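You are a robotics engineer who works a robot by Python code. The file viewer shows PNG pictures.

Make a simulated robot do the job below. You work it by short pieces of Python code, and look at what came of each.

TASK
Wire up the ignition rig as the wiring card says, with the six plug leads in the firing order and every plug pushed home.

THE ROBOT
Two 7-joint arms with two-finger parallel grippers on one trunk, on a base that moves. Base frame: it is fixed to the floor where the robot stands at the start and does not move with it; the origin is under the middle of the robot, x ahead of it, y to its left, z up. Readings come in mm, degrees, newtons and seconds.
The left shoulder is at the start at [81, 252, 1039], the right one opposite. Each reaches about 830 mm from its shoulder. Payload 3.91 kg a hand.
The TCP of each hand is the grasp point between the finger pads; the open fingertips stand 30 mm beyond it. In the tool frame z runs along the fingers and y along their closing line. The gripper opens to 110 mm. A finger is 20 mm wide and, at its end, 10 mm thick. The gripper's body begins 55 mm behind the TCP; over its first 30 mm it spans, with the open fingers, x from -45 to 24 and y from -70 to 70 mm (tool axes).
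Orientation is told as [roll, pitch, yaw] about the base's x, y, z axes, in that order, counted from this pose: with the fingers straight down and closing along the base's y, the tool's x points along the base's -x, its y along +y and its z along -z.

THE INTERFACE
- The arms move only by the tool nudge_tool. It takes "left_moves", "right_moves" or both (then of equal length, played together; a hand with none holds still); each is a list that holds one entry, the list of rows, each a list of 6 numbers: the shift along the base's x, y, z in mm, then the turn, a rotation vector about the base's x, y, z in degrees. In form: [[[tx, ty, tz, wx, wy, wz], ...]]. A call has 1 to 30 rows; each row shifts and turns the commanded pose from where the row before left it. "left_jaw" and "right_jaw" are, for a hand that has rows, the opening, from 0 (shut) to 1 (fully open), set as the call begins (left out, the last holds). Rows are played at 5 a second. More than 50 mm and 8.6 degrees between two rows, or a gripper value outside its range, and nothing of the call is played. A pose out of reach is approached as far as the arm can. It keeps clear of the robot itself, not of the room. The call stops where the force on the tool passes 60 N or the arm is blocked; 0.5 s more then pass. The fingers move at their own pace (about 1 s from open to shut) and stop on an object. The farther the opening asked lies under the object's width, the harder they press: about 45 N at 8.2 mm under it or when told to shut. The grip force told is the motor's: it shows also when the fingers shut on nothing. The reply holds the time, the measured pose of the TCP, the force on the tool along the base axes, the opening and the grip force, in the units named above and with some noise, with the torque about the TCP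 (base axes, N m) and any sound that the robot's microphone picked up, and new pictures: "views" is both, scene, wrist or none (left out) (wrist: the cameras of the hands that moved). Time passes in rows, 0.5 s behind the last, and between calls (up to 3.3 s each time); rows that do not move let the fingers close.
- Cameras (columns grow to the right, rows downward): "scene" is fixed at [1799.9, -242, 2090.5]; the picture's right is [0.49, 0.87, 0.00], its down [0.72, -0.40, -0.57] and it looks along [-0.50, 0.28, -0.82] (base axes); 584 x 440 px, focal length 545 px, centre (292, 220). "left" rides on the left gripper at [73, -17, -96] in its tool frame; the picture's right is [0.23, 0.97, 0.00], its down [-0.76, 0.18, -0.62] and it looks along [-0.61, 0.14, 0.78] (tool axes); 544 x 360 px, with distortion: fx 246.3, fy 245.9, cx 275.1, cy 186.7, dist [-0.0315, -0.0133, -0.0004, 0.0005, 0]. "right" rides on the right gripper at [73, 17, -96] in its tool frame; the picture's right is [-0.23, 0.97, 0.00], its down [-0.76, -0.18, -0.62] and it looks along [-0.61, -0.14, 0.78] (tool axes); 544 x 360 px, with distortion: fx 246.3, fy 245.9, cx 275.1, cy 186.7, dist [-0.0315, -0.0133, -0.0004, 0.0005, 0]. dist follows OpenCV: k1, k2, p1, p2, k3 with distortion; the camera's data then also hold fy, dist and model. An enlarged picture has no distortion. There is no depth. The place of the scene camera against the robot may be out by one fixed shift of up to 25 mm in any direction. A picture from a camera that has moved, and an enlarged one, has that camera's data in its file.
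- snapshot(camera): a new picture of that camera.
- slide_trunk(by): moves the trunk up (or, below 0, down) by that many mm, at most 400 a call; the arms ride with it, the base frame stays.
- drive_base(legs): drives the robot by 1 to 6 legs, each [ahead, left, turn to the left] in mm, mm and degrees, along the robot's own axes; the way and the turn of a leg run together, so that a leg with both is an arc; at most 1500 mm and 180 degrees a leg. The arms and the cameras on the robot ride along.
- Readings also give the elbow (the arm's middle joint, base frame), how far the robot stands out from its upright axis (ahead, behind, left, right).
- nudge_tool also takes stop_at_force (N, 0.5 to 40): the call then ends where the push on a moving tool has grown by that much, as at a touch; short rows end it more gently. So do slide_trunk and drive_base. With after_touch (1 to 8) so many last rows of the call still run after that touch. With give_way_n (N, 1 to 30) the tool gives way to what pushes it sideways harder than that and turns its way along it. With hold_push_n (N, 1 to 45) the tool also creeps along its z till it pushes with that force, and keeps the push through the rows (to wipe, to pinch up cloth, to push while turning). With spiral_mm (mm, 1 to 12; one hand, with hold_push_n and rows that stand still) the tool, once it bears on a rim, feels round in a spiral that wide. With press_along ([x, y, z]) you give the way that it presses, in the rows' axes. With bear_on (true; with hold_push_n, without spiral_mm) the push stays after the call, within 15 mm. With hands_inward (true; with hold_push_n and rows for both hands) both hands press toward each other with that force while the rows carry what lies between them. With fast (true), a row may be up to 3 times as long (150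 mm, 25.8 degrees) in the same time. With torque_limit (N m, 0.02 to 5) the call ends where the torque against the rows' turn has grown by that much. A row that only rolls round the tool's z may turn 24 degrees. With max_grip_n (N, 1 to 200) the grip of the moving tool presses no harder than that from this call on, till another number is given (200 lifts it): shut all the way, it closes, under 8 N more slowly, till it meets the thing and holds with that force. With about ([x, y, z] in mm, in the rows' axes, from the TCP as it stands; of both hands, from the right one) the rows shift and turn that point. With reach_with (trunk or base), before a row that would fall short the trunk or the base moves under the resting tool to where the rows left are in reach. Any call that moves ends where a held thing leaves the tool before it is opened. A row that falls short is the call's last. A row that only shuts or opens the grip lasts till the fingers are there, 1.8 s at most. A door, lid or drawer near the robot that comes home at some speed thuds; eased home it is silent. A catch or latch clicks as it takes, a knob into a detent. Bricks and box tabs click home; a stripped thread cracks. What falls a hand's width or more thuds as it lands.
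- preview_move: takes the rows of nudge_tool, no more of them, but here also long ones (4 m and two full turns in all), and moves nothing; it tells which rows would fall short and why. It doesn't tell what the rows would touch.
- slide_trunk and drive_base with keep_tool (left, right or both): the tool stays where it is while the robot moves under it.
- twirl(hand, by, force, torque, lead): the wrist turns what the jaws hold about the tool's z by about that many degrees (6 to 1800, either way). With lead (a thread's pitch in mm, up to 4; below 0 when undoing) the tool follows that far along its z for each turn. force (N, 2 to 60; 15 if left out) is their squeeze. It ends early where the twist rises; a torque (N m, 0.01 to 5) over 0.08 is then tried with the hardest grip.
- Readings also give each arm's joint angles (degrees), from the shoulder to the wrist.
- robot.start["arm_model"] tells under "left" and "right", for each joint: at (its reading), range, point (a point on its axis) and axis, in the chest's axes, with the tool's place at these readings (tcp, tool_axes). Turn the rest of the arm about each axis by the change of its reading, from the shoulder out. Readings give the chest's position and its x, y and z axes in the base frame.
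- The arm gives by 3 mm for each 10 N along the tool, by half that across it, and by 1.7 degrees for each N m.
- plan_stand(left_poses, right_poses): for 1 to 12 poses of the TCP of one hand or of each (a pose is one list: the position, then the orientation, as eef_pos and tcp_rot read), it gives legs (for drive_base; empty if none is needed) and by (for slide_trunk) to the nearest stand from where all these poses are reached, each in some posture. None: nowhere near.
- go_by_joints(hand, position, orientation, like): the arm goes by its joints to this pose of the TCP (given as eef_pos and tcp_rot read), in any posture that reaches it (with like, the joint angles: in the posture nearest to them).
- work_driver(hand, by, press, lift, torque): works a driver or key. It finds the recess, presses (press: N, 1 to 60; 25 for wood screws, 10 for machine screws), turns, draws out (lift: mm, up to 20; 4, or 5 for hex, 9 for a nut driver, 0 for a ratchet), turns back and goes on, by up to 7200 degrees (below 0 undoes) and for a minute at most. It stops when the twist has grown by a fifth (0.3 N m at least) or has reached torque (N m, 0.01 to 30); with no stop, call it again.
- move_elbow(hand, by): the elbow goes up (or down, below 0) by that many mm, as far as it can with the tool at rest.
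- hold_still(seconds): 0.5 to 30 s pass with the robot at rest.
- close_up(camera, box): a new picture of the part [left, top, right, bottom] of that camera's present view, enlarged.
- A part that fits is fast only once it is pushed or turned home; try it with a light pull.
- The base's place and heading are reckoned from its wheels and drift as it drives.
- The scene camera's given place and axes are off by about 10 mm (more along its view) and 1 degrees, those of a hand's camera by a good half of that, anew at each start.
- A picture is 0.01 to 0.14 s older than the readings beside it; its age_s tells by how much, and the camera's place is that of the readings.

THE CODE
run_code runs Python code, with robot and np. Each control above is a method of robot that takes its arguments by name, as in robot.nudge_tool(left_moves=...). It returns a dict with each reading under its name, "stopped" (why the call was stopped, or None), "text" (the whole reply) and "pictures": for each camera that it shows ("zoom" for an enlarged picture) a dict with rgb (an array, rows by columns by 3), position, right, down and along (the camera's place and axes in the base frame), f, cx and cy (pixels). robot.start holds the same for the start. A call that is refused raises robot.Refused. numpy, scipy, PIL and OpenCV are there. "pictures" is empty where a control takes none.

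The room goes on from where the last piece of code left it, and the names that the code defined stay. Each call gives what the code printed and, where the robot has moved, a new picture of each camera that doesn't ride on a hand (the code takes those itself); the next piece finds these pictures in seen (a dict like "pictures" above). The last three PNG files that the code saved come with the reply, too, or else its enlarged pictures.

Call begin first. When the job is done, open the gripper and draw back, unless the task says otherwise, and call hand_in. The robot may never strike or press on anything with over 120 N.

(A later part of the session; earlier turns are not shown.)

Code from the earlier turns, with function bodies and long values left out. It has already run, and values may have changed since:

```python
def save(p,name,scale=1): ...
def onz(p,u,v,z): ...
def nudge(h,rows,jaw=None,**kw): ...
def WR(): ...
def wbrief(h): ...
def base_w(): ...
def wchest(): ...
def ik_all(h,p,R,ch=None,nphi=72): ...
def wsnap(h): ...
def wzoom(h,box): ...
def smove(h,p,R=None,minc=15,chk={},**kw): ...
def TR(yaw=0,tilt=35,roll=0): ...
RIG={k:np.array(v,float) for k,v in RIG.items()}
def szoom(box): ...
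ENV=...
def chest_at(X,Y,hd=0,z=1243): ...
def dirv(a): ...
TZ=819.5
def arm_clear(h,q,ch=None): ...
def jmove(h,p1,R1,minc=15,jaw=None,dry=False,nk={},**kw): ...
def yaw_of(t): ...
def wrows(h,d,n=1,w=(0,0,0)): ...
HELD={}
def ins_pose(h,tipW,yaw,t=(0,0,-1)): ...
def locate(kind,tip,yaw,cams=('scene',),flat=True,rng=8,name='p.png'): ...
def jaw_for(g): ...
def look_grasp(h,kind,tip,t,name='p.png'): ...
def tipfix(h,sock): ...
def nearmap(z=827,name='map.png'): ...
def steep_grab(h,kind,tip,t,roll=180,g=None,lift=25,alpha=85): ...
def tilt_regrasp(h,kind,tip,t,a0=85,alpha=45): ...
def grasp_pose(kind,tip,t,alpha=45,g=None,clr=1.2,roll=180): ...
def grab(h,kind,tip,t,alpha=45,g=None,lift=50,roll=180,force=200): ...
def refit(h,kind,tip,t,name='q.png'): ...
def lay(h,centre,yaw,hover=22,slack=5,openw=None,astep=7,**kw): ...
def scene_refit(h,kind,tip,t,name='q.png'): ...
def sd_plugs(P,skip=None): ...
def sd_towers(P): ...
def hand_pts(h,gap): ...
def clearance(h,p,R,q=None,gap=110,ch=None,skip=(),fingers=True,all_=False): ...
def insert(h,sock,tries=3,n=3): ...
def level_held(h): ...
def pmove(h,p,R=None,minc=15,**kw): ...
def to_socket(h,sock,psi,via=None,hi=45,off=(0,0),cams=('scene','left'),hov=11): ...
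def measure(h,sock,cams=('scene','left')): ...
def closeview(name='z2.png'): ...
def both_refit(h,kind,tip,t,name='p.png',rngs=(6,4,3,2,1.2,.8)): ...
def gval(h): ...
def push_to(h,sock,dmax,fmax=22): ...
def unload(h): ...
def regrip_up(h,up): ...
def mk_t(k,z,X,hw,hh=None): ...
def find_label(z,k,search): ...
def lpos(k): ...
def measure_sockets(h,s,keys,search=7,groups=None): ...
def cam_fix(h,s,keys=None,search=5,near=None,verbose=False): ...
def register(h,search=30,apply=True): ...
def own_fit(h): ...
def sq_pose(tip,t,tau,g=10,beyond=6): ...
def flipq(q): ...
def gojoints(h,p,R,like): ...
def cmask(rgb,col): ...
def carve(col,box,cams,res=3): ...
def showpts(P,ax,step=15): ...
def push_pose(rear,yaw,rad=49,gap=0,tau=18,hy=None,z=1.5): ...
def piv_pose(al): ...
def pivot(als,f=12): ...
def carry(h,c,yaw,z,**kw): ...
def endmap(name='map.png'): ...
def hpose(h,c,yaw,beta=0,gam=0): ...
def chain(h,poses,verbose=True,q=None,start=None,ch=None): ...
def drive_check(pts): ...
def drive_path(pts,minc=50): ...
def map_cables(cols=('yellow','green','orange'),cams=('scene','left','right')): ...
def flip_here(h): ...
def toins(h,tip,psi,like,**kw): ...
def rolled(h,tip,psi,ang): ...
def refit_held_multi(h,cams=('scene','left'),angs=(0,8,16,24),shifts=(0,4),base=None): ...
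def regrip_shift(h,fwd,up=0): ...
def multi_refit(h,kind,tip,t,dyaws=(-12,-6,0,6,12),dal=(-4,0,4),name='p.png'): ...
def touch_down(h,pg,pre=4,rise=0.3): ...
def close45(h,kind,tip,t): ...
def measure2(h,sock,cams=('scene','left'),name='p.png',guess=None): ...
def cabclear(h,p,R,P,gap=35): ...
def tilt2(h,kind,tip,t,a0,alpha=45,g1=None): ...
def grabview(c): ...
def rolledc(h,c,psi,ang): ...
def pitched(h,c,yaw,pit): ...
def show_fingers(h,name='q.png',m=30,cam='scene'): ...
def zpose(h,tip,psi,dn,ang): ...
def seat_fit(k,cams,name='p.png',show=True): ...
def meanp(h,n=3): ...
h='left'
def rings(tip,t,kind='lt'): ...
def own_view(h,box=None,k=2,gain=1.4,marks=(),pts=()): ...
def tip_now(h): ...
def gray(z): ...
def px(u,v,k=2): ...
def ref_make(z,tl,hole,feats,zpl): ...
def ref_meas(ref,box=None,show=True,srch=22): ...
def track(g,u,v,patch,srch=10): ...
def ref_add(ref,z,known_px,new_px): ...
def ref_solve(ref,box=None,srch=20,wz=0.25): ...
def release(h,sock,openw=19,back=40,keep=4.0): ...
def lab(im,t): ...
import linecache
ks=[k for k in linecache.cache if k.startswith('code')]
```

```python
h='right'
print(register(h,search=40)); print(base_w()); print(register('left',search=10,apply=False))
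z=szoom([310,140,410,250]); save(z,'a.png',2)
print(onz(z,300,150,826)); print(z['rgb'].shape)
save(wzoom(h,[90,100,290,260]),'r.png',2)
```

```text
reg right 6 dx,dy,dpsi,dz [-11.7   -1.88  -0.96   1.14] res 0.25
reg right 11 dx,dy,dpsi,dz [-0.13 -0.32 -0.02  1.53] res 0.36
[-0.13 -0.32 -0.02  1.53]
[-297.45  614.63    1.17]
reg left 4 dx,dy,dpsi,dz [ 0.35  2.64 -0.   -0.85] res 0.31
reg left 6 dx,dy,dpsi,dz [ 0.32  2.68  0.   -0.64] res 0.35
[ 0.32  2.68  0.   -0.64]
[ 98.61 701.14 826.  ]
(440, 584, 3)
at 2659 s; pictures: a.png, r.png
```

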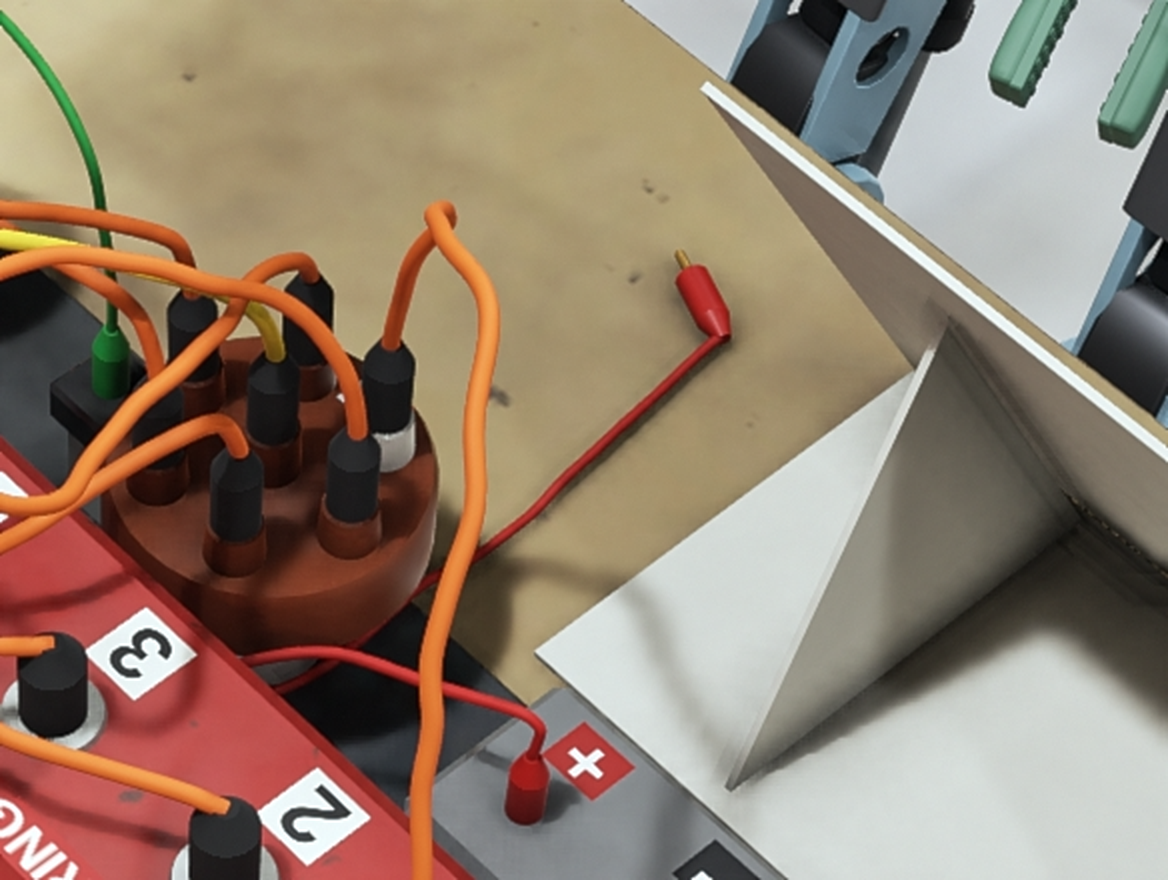

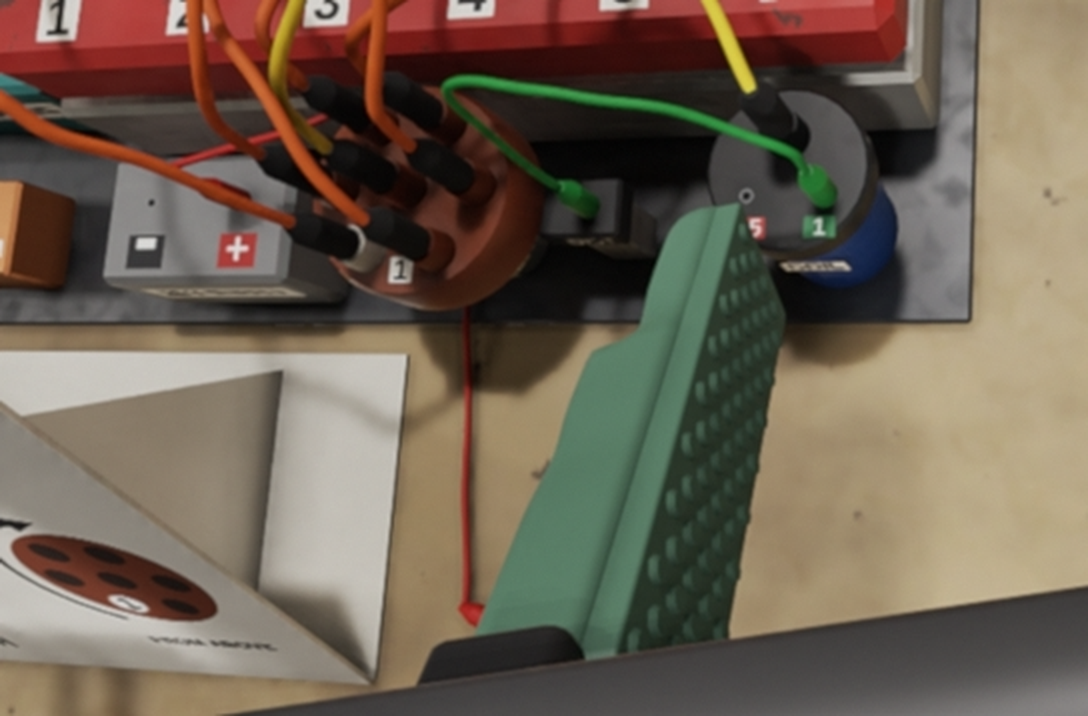

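```python
A=onz(z,681/2,252/2,826); B=onz(z,724/2,338/2,826); print(A,B,yaw_of(A-B))
tR,dR_=locate('lt',A,yaw_of(A-B),cams=('scene',),flat=True)
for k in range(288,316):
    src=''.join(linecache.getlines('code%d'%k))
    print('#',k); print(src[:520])
```

```text
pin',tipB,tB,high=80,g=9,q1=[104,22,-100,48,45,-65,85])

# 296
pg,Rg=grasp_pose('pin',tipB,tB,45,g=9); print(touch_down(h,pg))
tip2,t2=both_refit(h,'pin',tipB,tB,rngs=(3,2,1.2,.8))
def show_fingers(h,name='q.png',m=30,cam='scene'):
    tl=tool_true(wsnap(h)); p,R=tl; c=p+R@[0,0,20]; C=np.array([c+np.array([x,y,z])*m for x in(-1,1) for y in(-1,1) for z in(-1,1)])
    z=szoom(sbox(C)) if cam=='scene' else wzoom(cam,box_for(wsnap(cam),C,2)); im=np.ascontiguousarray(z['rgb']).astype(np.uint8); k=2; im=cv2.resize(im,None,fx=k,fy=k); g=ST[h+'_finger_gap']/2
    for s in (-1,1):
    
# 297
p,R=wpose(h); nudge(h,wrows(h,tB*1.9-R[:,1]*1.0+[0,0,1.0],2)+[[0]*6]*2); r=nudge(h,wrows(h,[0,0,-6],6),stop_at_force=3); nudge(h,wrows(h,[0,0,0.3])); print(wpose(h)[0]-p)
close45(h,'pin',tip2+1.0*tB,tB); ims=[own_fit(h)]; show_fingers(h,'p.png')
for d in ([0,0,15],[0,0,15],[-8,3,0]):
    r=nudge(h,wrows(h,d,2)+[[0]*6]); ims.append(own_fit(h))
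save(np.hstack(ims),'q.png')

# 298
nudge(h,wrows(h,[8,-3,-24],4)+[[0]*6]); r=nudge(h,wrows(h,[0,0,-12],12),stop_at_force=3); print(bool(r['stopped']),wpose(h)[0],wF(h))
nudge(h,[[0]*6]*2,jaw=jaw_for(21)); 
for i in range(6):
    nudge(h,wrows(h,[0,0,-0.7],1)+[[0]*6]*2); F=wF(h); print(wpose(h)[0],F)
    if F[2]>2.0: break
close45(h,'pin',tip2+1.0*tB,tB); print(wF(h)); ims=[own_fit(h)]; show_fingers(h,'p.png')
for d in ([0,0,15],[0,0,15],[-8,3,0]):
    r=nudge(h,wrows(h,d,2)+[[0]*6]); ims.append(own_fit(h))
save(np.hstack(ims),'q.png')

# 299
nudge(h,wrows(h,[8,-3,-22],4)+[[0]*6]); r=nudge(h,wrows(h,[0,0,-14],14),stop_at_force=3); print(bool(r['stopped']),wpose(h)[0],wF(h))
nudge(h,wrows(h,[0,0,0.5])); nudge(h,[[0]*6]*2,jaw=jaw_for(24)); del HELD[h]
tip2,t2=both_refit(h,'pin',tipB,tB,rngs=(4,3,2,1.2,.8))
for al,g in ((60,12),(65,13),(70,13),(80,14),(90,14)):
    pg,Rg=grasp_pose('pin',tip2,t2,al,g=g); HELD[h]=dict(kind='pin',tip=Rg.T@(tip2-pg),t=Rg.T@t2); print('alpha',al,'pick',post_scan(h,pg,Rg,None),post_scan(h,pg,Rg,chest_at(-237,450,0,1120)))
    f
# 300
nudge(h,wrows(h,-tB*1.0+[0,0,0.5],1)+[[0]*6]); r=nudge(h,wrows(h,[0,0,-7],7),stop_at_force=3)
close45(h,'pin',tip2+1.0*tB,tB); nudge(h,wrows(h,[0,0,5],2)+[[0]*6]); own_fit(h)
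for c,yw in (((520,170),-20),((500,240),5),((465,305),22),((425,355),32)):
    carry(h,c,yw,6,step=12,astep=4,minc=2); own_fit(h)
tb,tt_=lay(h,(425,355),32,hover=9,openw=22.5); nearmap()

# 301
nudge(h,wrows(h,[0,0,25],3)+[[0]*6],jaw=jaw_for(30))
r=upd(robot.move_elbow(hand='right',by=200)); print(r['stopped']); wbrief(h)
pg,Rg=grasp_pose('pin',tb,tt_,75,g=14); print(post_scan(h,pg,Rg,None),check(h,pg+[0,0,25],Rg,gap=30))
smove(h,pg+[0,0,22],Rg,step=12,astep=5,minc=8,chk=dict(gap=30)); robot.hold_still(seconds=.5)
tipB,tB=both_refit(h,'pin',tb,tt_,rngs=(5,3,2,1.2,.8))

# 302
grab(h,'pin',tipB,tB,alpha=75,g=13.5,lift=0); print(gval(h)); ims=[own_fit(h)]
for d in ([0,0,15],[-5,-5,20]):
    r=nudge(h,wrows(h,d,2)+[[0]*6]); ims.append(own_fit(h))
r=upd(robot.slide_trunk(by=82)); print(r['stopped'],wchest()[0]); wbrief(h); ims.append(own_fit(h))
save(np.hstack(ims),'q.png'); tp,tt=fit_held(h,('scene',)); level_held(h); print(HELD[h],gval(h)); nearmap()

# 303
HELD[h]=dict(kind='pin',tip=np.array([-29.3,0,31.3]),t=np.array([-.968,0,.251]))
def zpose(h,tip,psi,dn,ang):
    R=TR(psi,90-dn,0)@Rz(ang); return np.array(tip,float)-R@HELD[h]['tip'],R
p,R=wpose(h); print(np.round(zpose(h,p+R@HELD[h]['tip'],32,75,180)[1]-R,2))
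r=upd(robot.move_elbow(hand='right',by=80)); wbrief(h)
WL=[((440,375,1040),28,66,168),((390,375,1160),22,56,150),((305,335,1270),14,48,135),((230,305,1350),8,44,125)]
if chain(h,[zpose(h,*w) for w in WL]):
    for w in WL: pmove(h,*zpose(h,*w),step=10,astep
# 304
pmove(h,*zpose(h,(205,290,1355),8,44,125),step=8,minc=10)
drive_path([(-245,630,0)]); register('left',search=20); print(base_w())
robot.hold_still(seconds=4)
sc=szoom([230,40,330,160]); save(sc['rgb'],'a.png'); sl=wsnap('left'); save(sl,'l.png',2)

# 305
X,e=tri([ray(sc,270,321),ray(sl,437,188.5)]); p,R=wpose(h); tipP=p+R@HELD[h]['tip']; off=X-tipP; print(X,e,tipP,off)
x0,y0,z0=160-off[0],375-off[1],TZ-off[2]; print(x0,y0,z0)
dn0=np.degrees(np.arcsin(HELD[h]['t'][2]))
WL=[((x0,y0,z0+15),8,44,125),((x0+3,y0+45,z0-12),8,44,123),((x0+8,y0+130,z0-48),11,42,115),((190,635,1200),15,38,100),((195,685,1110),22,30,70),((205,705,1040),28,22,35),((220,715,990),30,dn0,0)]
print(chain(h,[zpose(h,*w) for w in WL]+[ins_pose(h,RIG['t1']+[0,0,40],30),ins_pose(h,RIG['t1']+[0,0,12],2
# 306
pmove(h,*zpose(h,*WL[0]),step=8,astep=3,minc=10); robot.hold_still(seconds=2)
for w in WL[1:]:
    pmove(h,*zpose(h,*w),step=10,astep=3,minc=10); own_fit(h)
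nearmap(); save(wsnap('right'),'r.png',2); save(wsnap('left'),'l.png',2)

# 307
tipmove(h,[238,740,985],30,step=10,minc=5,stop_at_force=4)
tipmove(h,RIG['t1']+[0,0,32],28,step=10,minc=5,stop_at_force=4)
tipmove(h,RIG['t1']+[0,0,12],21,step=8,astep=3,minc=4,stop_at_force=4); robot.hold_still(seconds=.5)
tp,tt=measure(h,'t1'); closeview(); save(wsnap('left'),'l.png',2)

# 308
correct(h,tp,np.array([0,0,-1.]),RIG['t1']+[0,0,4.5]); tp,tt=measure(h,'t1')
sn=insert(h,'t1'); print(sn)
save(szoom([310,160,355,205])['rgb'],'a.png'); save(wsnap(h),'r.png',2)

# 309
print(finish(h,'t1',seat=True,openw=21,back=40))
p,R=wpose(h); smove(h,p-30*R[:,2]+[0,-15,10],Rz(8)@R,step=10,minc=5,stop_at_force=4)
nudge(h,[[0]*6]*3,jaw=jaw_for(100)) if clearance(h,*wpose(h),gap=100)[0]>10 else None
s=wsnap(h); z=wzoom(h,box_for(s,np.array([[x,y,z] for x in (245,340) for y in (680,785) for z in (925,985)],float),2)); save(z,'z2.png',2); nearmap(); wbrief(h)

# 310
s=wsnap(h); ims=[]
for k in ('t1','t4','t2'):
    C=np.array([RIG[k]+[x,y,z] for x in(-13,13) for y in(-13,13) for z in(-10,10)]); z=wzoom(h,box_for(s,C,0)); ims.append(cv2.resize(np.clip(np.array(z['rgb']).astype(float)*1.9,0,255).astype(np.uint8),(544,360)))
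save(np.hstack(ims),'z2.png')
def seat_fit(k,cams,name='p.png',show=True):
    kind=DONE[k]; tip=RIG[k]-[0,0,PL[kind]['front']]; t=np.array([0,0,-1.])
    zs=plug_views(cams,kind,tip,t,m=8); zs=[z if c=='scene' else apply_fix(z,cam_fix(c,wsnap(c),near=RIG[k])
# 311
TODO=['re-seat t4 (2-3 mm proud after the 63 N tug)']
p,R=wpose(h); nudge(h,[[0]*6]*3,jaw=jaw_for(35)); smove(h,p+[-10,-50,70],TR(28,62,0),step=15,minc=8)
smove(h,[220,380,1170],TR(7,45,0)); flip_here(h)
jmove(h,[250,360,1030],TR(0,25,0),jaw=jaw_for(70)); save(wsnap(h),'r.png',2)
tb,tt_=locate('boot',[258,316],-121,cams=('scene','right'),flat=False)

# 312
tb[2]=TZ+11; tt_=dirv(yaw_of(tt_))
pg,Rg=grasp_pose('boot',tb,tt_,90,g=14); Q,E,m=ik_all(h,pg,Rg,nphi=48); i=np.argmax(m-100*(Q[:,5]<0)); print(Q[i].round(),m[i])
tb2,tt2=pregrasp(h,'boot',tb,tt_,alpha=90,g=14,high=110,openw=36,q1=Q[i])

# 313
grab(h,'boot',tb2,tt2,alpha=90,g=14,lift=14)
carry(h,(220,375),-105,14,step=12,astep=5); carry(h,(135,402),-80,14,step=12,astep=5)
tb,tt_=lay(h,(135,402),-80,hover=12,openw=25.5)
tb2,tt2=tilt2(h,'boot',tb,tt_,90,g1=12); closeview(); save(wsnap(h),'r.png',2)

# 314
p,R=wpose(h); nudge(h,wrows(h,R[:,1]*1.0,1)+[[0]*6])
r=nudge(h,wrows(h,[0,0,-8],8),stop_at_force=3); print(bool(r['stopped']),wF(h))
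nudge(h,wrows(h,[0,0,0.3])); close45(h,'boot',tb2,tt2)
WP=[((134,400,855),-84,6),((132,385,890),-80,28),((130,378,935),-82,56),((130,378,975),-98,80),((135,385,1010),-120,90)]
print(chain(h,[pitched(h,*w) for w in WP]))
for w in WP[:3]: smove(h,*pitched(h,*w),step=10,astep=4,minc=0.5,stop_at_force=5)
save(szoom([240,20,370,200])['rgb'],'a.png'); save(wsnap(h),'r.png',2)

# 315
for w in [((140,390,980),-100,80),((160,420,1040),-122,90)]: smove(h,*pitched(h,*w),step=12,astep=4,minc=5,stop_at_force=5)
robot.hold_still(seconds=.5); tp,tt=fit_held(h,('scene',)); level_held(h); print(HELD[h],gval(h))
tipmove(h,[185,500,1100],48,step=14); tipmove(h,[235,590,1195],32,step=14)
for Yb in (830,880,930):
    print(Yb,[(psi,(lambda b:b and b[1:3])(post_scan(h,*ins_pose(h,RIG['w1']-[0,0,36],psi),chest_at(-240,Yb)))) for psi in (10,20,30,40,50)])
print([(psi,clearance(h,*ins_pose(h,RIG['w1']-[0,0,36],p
at 2659 s; pictures: p.png
```

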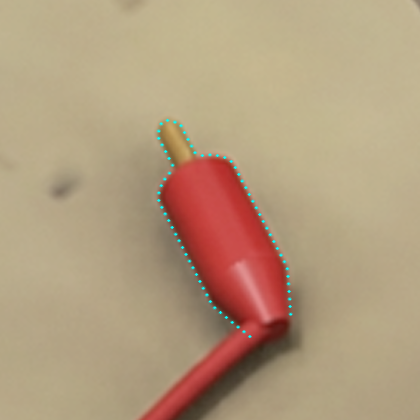

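```python
print(tR,yaw_of(dR_))
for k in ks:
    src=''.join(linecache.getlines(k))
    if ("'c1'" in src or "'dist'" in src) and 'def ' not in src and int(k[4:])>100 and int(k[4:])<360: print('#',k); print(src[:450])
```

```text
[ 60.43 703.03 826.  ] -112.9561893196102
at 2659 s; pictures: none, as the robot has not moved
```

```python
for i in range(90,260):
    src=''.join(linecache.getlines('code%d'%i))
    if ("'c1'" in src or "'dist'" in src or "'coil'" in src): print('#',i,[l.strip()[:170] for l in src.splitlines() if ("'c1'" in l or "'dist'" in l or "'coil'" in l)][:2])
print(ENV.keys())
```

```text
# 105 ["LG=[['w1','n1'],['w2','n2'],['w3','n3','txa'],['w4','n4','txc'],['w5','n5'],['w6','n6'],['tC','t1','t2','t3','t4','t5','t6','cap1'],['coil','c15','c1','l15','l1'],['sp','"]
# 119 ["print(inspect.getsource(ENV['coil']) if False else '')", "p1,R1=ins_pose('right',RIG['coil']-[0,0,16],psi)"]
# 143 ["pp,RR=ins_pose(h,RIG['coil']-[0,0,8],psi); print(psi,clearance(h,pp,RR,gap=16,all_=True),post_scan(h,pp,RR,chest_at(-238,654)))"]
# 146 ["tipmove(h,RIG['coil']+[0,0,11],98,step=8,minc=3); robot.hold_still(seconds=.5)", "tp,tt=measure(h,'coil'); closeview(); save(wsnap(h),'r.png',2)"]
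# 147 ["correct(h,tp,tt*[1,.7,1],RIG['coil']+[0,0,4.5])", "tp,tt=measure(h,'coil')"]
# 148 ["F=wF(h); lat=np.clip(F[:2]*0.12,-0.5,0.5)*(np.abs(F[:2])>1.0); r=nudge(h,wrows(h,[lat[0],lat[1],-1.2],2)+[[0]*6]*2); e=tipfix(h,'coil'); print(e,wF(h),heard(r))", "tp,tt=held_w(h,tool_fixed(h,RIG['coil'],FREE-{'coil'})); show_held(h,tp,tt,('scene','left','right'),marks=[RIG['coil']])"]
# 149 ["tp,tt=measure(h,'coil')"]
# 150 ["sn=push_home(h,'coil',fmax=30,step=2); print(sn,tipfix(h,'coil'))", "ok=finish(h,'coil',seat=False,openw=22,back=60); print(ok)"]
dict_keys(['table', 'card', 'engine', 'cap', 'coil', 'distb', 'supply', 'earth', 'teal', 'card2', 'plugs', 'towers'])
at 2659 s; pictures: none, as the robot has not moved
```

```python
def fam_scan(h,p,R,ch):
    Q,E,m=ik_all(h,p,R,ch,nphi=48); out=[]
    for sg in (1,-1):
        best=None
        for i in np.where((m>3)&(Q[:,5]*sg>0))[0] if len(Q) else []:
            cl=arm_clear(h,Q[i],ch); sc=min(m[i]*2.5,cl)
            if best is None or sc>best[0]: best=(round(float(sc)),round(float(m[i])),round(cl),Q[i].round().astype(int).tolist())
        out.append(best)
    return out
def fake(h,al,g=10.5):
    pg,Rg=grasp_pose('lt',np.array([0,0,TZ+6.5]),dirv(0),al,g=g); HELD[h]=dict(kind='lt',tip=Rg.T@(np.array([0,0,TZ+6.5])-pg),t=Rg.T@dirv(0))
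fake(h,55)
for psi in (-20,0,15,25,35):
    p1,R1=ins_pose(h,RIG['c15']-[0,0,12],psi); print('psi',psi,clearance(h,p1,R1,gap=19,all_=True))
    for Yb in (550,650,750,850):
        print('   ',Yb,fam_scan(h,p1,R1,chest_at(-260,Yb,0)))
del HELD[h]
for al in (90,100,110):
    pg,Rg=grasp_pose('lt',tR,dR_,al,g=12,roll=0); print(al,clearance(h,pg,Rg,gap=24,all_=True,skip=('table',)))
    for Yb in (614,750,850): print('   ',Yb,fam_scan(h,pg,Rg,chest_at(-280,Yb,0)))
```

```text
psi -20 [(2.3, 'coil', [-10.0, -10.0, 30.0]), (11.4, 'plugs', [10.0, 20.0, 30.0]), (17.6, 'towers', [10.0, 10.0, 30.0])]
    550 [(50, 20, 169, [98, -1, -115, 89, -144, 92, 123]), (54, 22, 169, [98, -1, -115, 89, 36, -92, -57])]
    650 [(48, 19, 84, [32, -3, -36, 103, 145, 87, 48]), (60, 24, 79, [36, 1, -41, 103, -31, -91, -127])]
    750 [(41, 16, 90, [23, -6, -16, 113, 148, 76, 28]), (74, 29, 86, [30, 10, -29, 113, -23, -86, -134])]
    850 [(15, 6, 94, [22, -14, 7, 116, 158, 68, 5]), (69, 28, 96, [24, 17, -15, 116, -13, -79, -143])]
psi 0 [(2.3, 'coil', [-10.0, -10.0, 30.0]), (11.2, 'plugs', [10.0, 20.0, 20.0]), (12.7, 'towers', [10.0, 20.0, 30.0])]
    550 [(41, 16, 178, [111, 1, -131, 101, -147, 72, 128]), (82, 33, 172, [97, 10, -114, 101, 23, -80, -68])]
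    650 [(18, 7, 180, [114, 16, -136, 112, -157, 69, 129]), (80, 32, 86, [37, 15, -43, 112, -11, -80, -134])]
    750 [None, (66, 26, 182, [100, 43, -119, 118, 11, -67, -73])]
    850 [None, (65, 26, 141, [26, 42, -24, 118, 12, -63, -140])]
psi 15 [(2.3, 'coil', [-10.0, -10.0, 30.0]), (7.9, 'towers', [10.0, 20.0, 30.0]), (9.4, 'plugs', [10.0, 20.0, 30.0])]
    550 [(15, 6, 181, [118, 2, -140, 105, -158, 57, 133]), (97, 39, 173, [89, 20, -105, 105, 14, -69, -86])]
    650 [None, (75, 30, 179, [96, 35, -113, 114, 11, -60, -83])]
    750 [None, (67, 27, 186, [96, 52, -115, 117, 8, -49, -87])]
    850 [(41, 16, 139, [22, 40, -13, 115, -148, 55, 14]), (73, 29, 192, [41, 62, -46, 115, 27, -42, -136])]
psi 25 [(2.3, 'coil', [-10.0, -10.0, 30.0]), (5.4, 'towers', [10.0, 20.0, 30.0]), (6.1, 'plugs', [10.0, 26.0, 0.0])]
    550 [None, (94, 38, 176, [91, 25, -107, 106, 14, -57, -92])]
    650 [None, (76, 30, 153, [52, 37, -59, 114, 17, -57, -136])]
    750 [(37, 15, 120, [28, 33, -22, 115, -149, 59, 9]), (73, 29, 188, [100, 55, -118, 115, 8, -35, -93])]
    850 [(81, 32, 157, [25, 49, -18, 111, -132, 47, 4]), (83, 33, 192, [69, 70, -80, 111, 34, -25, -135])]
psi 35 [(1.7, 'plugs', [0.0, 26.0, 0.0]), (2.3, 'coil', [-10.0, -10.0, 30.0]), (3.9, 'towers', [10.0, 20.0, 30.0])]
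    550 [(11, 4, 159, [61, 27, -69, 106, -160, 54, 43]), (96, 38, 178, [93, 28, -109, 106, 15, -44, -98])]
    650 [(37, 15, 125, [42, 33, -42, 111, -149, 54, 17]), (82, 33, 183, [93, 44, -109, 111, 15, -35, -104])]
    750 [(77, 31, 155, [36, 46, -34, 111, -133, 47, 6]), (82, 33, 187, [81, 60, -93, 111, 32, -25, -132])]
    850 [(96, 39, 114, [23, 28, 4, 105, -123, 68, -30]), (82, 33, 91, [27, 11, 17, 105, 47, -82, 139])]
90 [(20.6, 'card', [-45.0, 20.0, -55.0]), (93.3, 'cap', [-24.0, -70.0, -55.0]), (106.7, 'towers', [-24.0, -70.0, -55.0])]
    614 [(40, 16, 81, [82, -6, -102, 81, -110, 78, -156]), (45, 18, 82, [72, -5, -91, 81, 60, -87, 20])]
    750 [(56, 23, 77, [100, 10, -123, 103, -102, 58, -149]), (82, 34, 82, [78, 18, -98, 103, 64, -81, 22])]
    850 [(44, 18, 77, [102, 26, -127, 113, -107, 57, -154]), (77, 31, 81, [90, 32, -112, 113, 67, -69, 21])]
100 [(35.4, 'card', [-45.0, 20.0, -55.0]), (100.8, 'cap', [-24.0, -70.0, -55.0]), (112.5, 'towers', [-24.0, -70.0, -55.0])]
    614 [(55, 22, 118, [83, 0, -104, 90, -115, 68, -150]), (61, 24, 119, [68, 1, -88, 90, 52, -82, 21])]
    750 [(66, 26, 115, [97, 18, -121, 110, -114, 54, -145]), (85, 34, 118, [85, 22, -107, 110, 61, -65, 28])]
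    850 [(46, 18, 116, [99, 35, -124, 118, -118, 51, -154]), (65, 26, 118, [92, 38, -116, 118, 61, -57, 22])]
110 [(51.9, 'card', [-45.0, 20.0, -55.0]), (109.5, 'cap', [-24.0, -70.0, -55.0]), (120.0, 'towers', [-24.0, -70.0, -55.0])]
    614 [(70, 28, 152, [84, 5, -107, 98, -124, 58, -144]), (76, 30, 152, [68, 7, -90, 98, 47, -72, 24])]
    750 [(73, 29, 151, [92, 25, -118, 115, -127, 49, -143]), (73, 29, 151, [92, 25, -118, 115, 53, -49, 37])]
    850 [(46, 18, 150, [100, 40, -129, 121, -128, 40, -149]), (57, 23, 153, [93, 43, -120, 121, 53, -45, 25])]
at 2659 s; pictures: none, as the robot has not moved
```

```python
print(wchest()[0],base_w())
for c in ((150,600),(150,540),(120,640)):
    for yw in (-60,-40,-20,0,20,40):
        t_=dirv(yw); tip=np.r_[np.array(c)+23*t_[:2],TZ+6.5]; pg,Rg=grasp_pose('lt',tip,t_,55,g=10.5); p0,R0_=grasp_pose('lt',tip,t_,100,g=12,roll=0)
        print(c,yw,clearance(h,pg,Rg,gap=24,skip=('table',)),fam_scan(h,pg,Rg,None)[1],'| lay',clearance(h,p0,R0_,gap=24,skip=('table',))[0],fam_scan(h,p0,R0_,None)[1])
```

```text
[-297.06  619.07 1249.2 ] [-297.45  614.63    1.17]
(150, 600) -60 (39.9, 'card', [0.0, 0.0, -190.0]) (45, 18, 87, [83, -5, -111, 73, 58, -97, 148]) | lay 53.3 (101, 41, 113, [77, 18, -90, 81, 76, -73, -55])
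(150, 600) -40 (75.4, 'card', [73.0, 17.0, -96.0]) (57, 23, 121, [84, 0, -113, 86, 49, -92, 138]) | lay 25.0 (96, 38, 107, [77, 15, -90, 77, 78, -77, -77])
(150, 600) -20 (94.2, 'card', [24.0, 70.0, -115.0]) (72, 29, 162, [86, 6, -116, 96, 40, -85, 127]) | lay 7.2 (90, 36, 106, [81, 13, -96, 74, 84, -76, -97])
(150, 600) 0 (106.1, 'coil', [-10.0, -22.0, 30.0]) (87, 35, 157, [78, 16, -107, 103, 26, -80, 104]) | lay 13.5 (84, 34, 107, [81, 11, -95, 72, 82, -80, -116])
(150, 600) 20 (101.0, 'coil', [-10.0, -22.0, 30.0]) (93, 37, 159, [80, 23, -109, 107, 24, -65, 88]) | lay 36.3 (79, 32, 112, [80, 9, -95, 70, 80, -83, -135])
(150, 600) 40 (83.9, 'coil', [-24.0, -70.0, -55.0]) (93, 37, 95, [33, 20, -50, 107, 21, -71, 16]) | lay 26.4 (50, 20, 123, [92, 4, -114, 71, 94, -72, -152])
(150, 540) -60 (82.1, 'coil', [-24.0, 70.0, -55.0]) (51, 20, 144, [87, 4, -115, 84, 59, -94, 152]) | lay 25.5 (115, 46, 121, [84, 26, -101, 87, 83, -65, -57])
(150, 540) -40 (87.8, 'coil', [-10.0, 22.0, 30.0]) (64, 26, 164, [88, 9, -117, 95, 48, -89, 141]) | lay 37.9 (112, 46, 112, [84, 24, -100, 84, 86, -69, -78])
(150, 540) -20 (94.0, 'coil', [-10.0, 22.0, 30.0]) (74, 30, 162, [84, 17, -114, 104, 34, -85, 125]) | lay 14.4 (105, 42, 105, [83, 22, -100, 81, 86, -73, -99])
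(150, 540) 0 (98.3, 'coil', [-10.0, -12.0, 30.0]) (85, 34, 150, [68, 28, -95, 110, 19, -81, 93]) | lay -7.0 (102, 41, 102, [88, 19, -106, 79, 90, -72, -118])
(150, 540) 20 (91.6, 'coil', [-10.0, -22.0, 30.0]) (79, 32, 96, [18, 11, -31, 112, 3, -78, 16]) | lay -2.4 (90, 36, 103, [87, 17, -105, 78, 87, -75, -136])
(150, 540) 40 (86.2, 'coil', [-10.0, -22.0, 30.0]) (83, 33, 93, [19, 14, -28, 111, 21, -76, -6]) | lay 23.8 (48, 19, 109, [91, 15, -112, 79, 89, -73, -153])
(120, 640) -60 (10.6, 'card', [73.0, 17.0, -96.0]) (31, 13, 60, [80, -10, -108, 71, 56, -101, 150]) | lay 69.0 (91, 36, 136, [74, 13, -89, 83, 72, -75, -48])
(120, 640) -40 (35.6, 'card', [24.0, 70.0, -115.0]) (44, 18, 98, [81, -5, -111, 83, 48, -97, 140]) | lay 59.1 (86, 34, 131, [74, 11, -88, 80, 74, -78, -70])
(120, 640) -20 (59.0, 'card', [24.0, 70.0, -100.0]) (58, 23, 138, [83, 0, -114, 94, 40, -90, 129]) | lay 51.8 (80, 32, 131, [79, 9, -94, 76, 80, -77, -90])
(120, 640) 0 (85.0, 'card', [0.0, 70.0, -55.0]) (79, 32, 158, [80, 9, -111, 102, 28, -83, 111]) | lay 56.5 (74, 30, 130, [78, 7, -94, 74, 79, -81, -110])
(120, 640) 20 (99.0, 'card', [-24.0, 70.0, -55.0]) (92, 37, 130, [58, 19, -87, 107, 15, -78, 72]) | lay 32.0 (69, 28, 124, [78, 5, -93, 72, 77, -85, -129])
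(120, 640) 40 (118.3, 'coil', [-24.0, -70.0, -55.0]) (90, 36, 159, [79, 23, -109, 108, 26, -55, 71]) | lay 23.5 (63, 25, 122, [82, 3, -99, 72, 79, -83, -147])
at 2659 s; pictures: none, as the robot has not moved
```

```python
pg,Rg=grasp_pose('lt',tR,dR_,97,g=12,roll=0); print(clearance(h,pg,Rg,gap=26,all_=True,skip=('table',))); b=fam_scan(h,pg+[0,0,110],Rg,None); print(b)
c=jmove(h,pg+[-10,-110,200],Rg,q1=fam_scan(h,pg+[-10,-110,200],Rg,None)[1][3],dry=True)
wbrief('left')
```

```text
[(30.7, 'card', [-45.0, 20.0, -55.0]), (98.4, 'cap', [-24.0, -70.0, -55.0]), (110.6, 'towers', [-24.0, -70.0, -55.0])]
[(55, 22, 127, [100, 0, -105, 95, -96, 69, -150]), (63, 25, 126, [85, 2, -89, 95, 70, -85, 26])]
{'ok': True, 'clear': (163.4, 'card', [-45.0, -7.0, -55.0]), 'other': 195, 'margin': 13, 'jump': 8, 'q1': [126, 16, -116, 116, 101, -57, 27], 'n': 19}
left W [ 189.56  928.75 1226.7 ] z [0.82, 0.29, -0.5] x [0.47, 0.16, 0.87] F [-0.22 -0.46  0.  ] gap 19.2 g 0.1 q [109, 60, -83, 130, 42, -93, -98] elb [-100. 1146. 1272.] stop None
at 2659 s; pictures: none, as the robot has not moved
```

```python
jmove(h,pg+[-10,-110,200],Rg,q1=fam_scan(h,pg+[-10,-110,200],Rg,None)[1][3],jaw=jaw_for(26),nk=dict(stop_at_force=6))
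smove(h,pg+[0,-20,90],Rg,step=25,stop_at_force=4)
smove(h,pg+[0,0,22],Rg,step=15,minc=8,stop_at_force=4); robot.hold_still(seconds=.5)
tb2,tt2=look_grasp(h,'lt',tR,dR_)
```

```text
right W [  58.85  611.87 1050.  ] z [0.05, 0.11, -0.99] x [-0.39, -0.91, -0.12] F [ 0.51 -0.03 -0.5 ] gap 25.6 g 0.2 q [104, 21, -94, 116, 88, -80, 30] elb [  50.  283. 1260.] stop None
right W [ 67.73 700.38 941.4 ] z [0.05, 0.11, -0.99] x [-0.38, -0.92, -0.12] F [-0.24 -1.38  0.2 ] gap 25.6 g 0.0 q [94, 4, -101, 97, 77, -73, 29] elb [  60.  377. 1193.] stop None
right W [ 69.26 722.06 873.8 ] z [0.05, 0.11, -0.99] x [-0.39, -0.91, -0.12] F [ 0.07  0.29 -1.2 ] gap 25.6 g 0.1 q [87, -1, -106, 87, 72, -68, 27] elb [  46.  407. 1154.] stop None
lateral 0.1 dz -0.5 dyaw 0.2 [(95, 93)]
at 2682 s; pictures: scene, p.png
```

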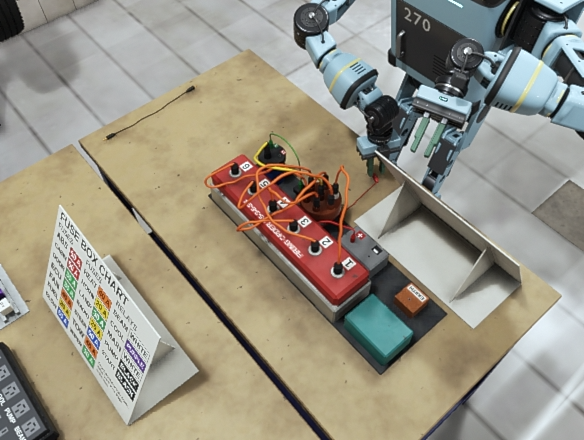

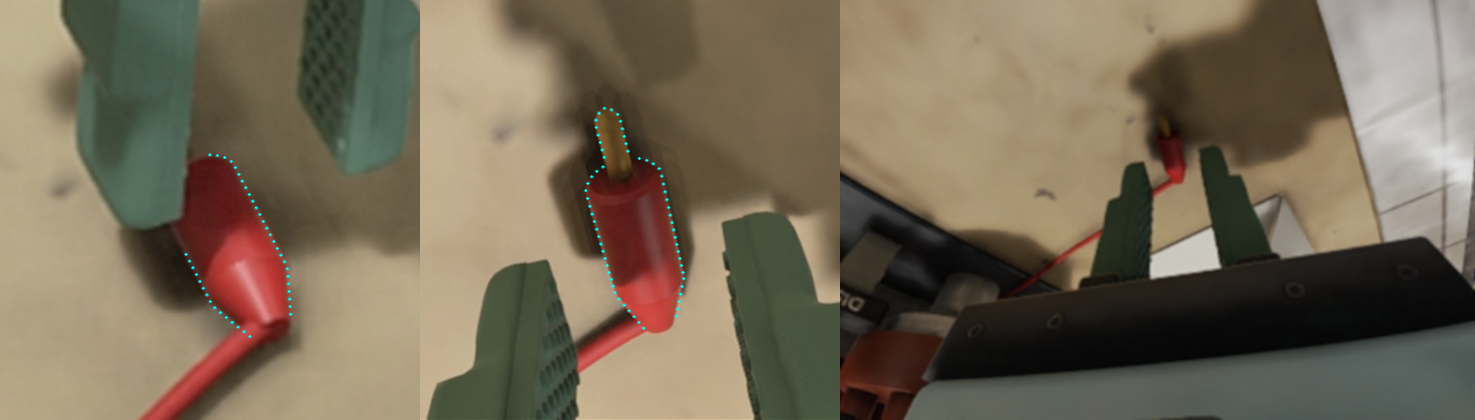

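```python
grab(h,'lt',tb2,tt2,alpha=97,g=11.5,lift=12,roll=0)
for c,yw in (((78,680),-100),((100,620),-72),((125,575),-45)):
    carry(h,c,yw,12,step=12,astep=5,minc=4,stop_at_force=4)
z=szoom([280,110,400,250]); save(z,'a.png',2); save(wsnap(h),'r.png',2)
```

```text
touch True [ 0.05  1.04 -0.5 ] F [-0.19  0.46  0.3 ]
closed gap 11.1 g 45.2 [23.75  0.   22.48] [ 0.99  0.   -0.12]
gap 11.1
right W [ 76.29 674.61 863.6 ] z [0.02, 0.12, -0.99] x [-0.17, -0.98, -0.12] F [-0.22  0.78 -0.1 ] gap 11.1 g 44.9 q [87, 7, -107, 92, 72, -65, 12] elb [  49.  368. 1152.] stop None
right W [101.72 619.54 862.1 ] z [-0.04, 0.11, -0.99] x [0.31, -0.94, -0.12] F [ 0.24  0.15 -0.6 ] gap 11.1 g 45.4 q [90, 14, -109, 92, 80, -63, -26] elb [  48.  319. 1166.] stop None
right W [126.92 573.8  863.1 ] z [-0.08, 0.09, -0.99] x [0.7, -0.7, -0.12] F [ 0.46  0.61 -0.5 ] gap 11.1 g 44.7 q [91, 19, -110, 90, 86, -64, -62] elb [  48.  293. 1173.] stop None
at 2695 s; pictures: scene, a.png, r.png
```

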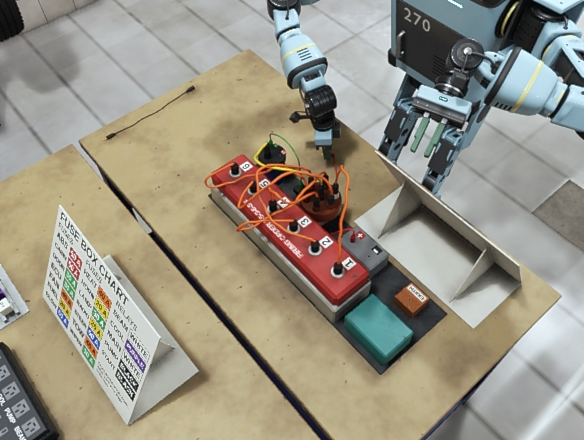

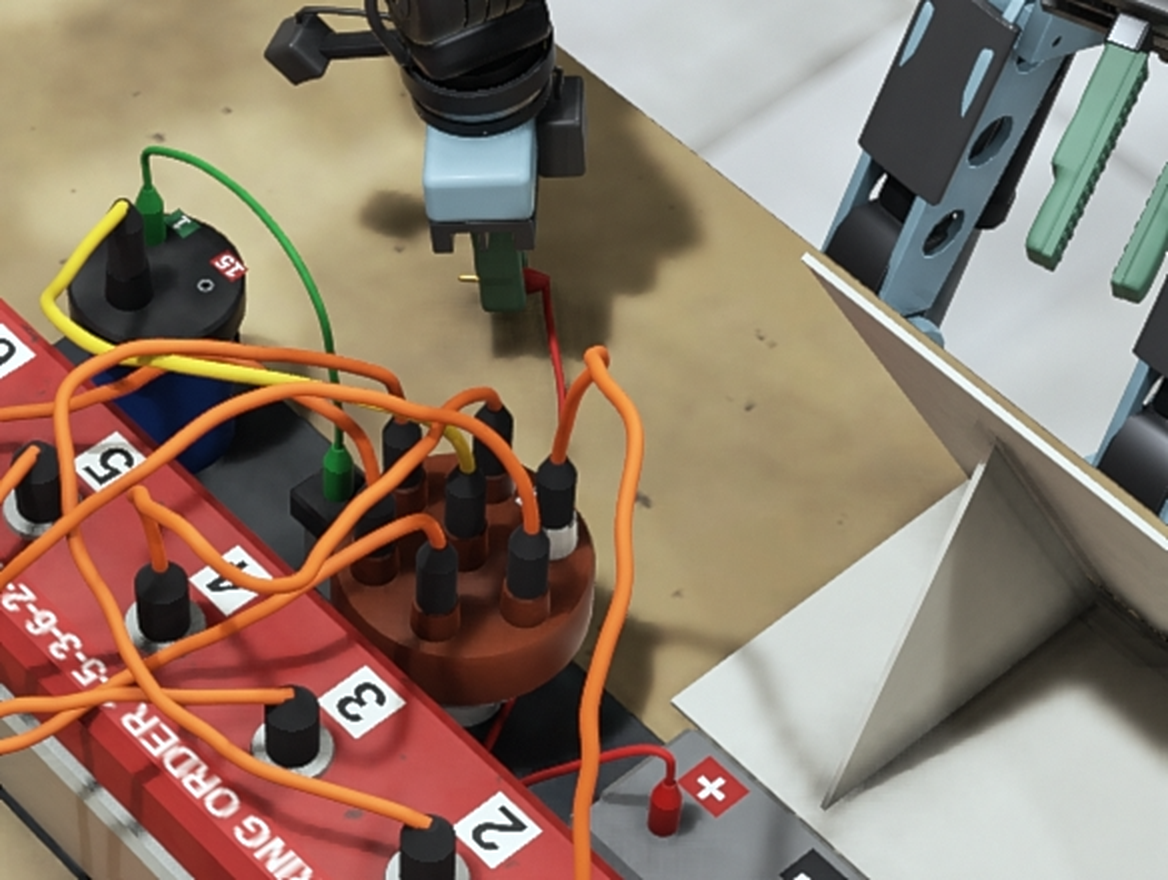

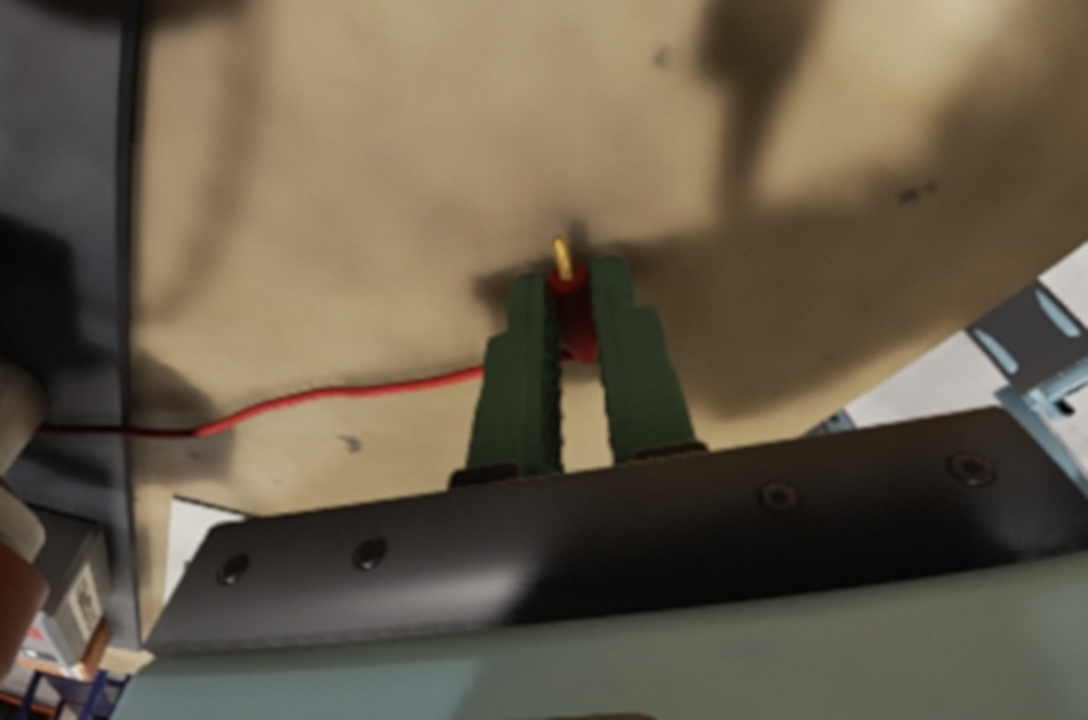

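```python
tb,tt_=lay(h,(125,575),-45,hover=9,openw=20)
nudge(h,wrows(h,[0,0,30],3)+[[0]*6],jaw=jaw_for(25))
tb,tt_=both_refit(h,'lt',tb,tt_,rngs=(5,3,2,1.2,.8))
pg,Rg=grasp_pose('lt',tb,tt_,55,g=10.7); b=fam_scan(h,pg+[0,0,25],Rg,None); print(b, clearance(h,pg,Rg,gap=24,all_=True))
pv,Rv=grasp_pose('lt',tb,tt_,90,g=12); pv=pv+[-20,0,60]; bv=fam_scan(h,pv,Rv,None); print(bv)
c=jmove(h,pv,Rv,q1=bv[1][3],dry=True)
```

```text
right W [126.99 572.03 859.7 ] z [-0.08, 0.09, -0.99] x [0.7, -0.7, -0.12] F [ 0.66  0.14 -0.6 ] gap 11.1 g 44.9 q [91, 19, -110, 90, 86, -63, -62] elb [  48.  289. 1174.] stop None
touch True [-1.09  2.25 -0.4 ] F [-0.36 -0.63  0.3 ]
refit [136.37 560.37 826.  ] -45.3 [(89, 84)]
refit [135.97 560.29 826.  ] yaw -45.3 moved [-0.4  -0.08  0.  ] [(66, 49), (96, 92)] body centre in tool [ 4.16  2.26 54.9 ]
[(56, 22, 144, [93, 1, -119, 95, -121, 93, -29]), (54, 21, 144, [93, 1, -119, 95, 59, -93, 151])] [(1.2, 'table', [10.0, -12.0, 30.0]), (92.3, 'card', [73.0, 17.0, -96.0]), (110.3, 'cap', [-24.0, 70.0, -55.0])]
[(100, 40, 196, [92, 20, -104, 102, -102, 75, -49]), (100, 40, 196, [92, 20, -104, 102, 78, -75, 131])]
{'ok': True, 'clear': (31.9, 'table', [10.0, -22.0, 30.0]), 'other': 249, 'margin': 40, 'jump': 8, 'q1': [92, 20, -104, 102, 78, -75, 131], 'n': 25}
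at 2700 s; pictures: scene, q.png, p.png
```

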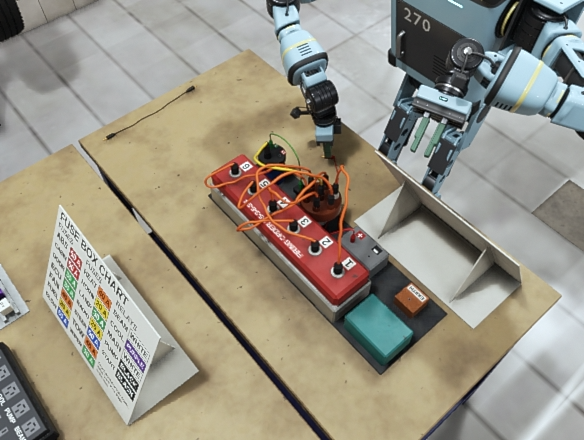

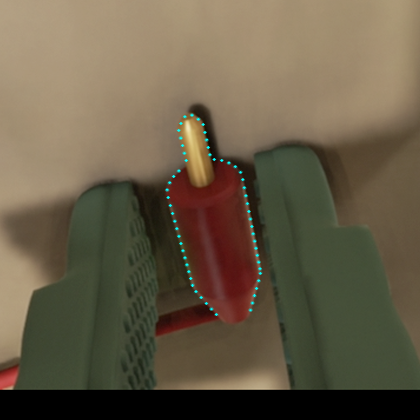

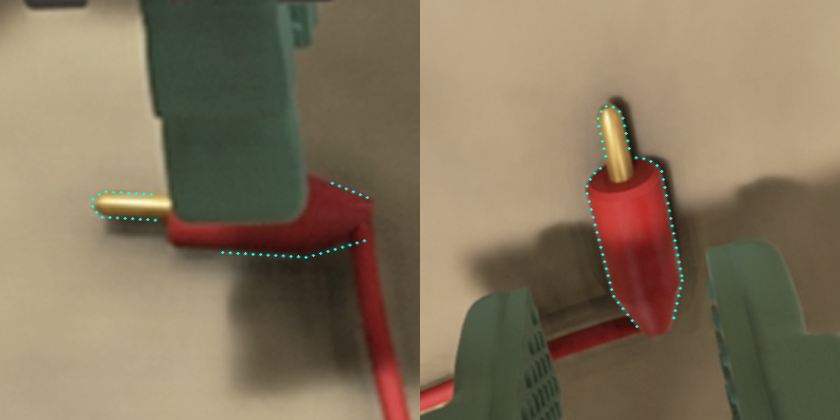

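```python
jmove(h,pv,Rv,q1=bv[1][3],nk=dict(stop_at_force=6))
jmove(h,pg+[0,0,25],Rg,q1=b[1][3],gap=25,minc=8,step=15,astep=5,nk=dict(stop_at_force=5))
smove(h,pg+[0,0,10],Rg,minc=3,step=6,stop_at_force=4); robot.hold_still(seconds=.5)
tb2,tt2=both_refit(h,'lt',tb,tt_,rngs=(4,3,2,1.2,.8)); show_fingers(h,'q.png')
```

```text
right W [ 98.01 576.13 912.5 ] z [-0.0, -0.0, -1.0] x [-0.7, 0.71, -0.0] F [ 0.53 -0.75  0.  ] gap 25.4 g 0.0 q [92, 21, -103, 102, 77, -77, 131] elb [  44.  283. 1181.] stop None
right W [106.32 587.03 874.5 ] z [0.4, -0.41, -0.82] x [-0.57, 0.58, -0.58] F [0.17 0.68 0.1 ] gap 25.4 g 0.0 q [92, 1, -118, 96, 58, -94, 150] elb [  56.  394. 1173.] stop None
right W [109.11 587.87 861.8 ] z [0.41, -0.4, -0.82] x [-0.58, 0.58, -0.57] F [-0.46  0.63  0.1 ] gap 25.4 g 0.1 q [90, 1, -119, 93, 57, -92, 150] elb [  55.  396. 1168.] stop None
refit [135.65 560.52 826.  ] yaw -45.0 moved [-0.32  0.24 -0.  ] [(29, 22), (77, 67)] body centre in tool [ 7.84  0.48 38.5 ]
at 2709 s; pictures: scene, p.png, q.png
```

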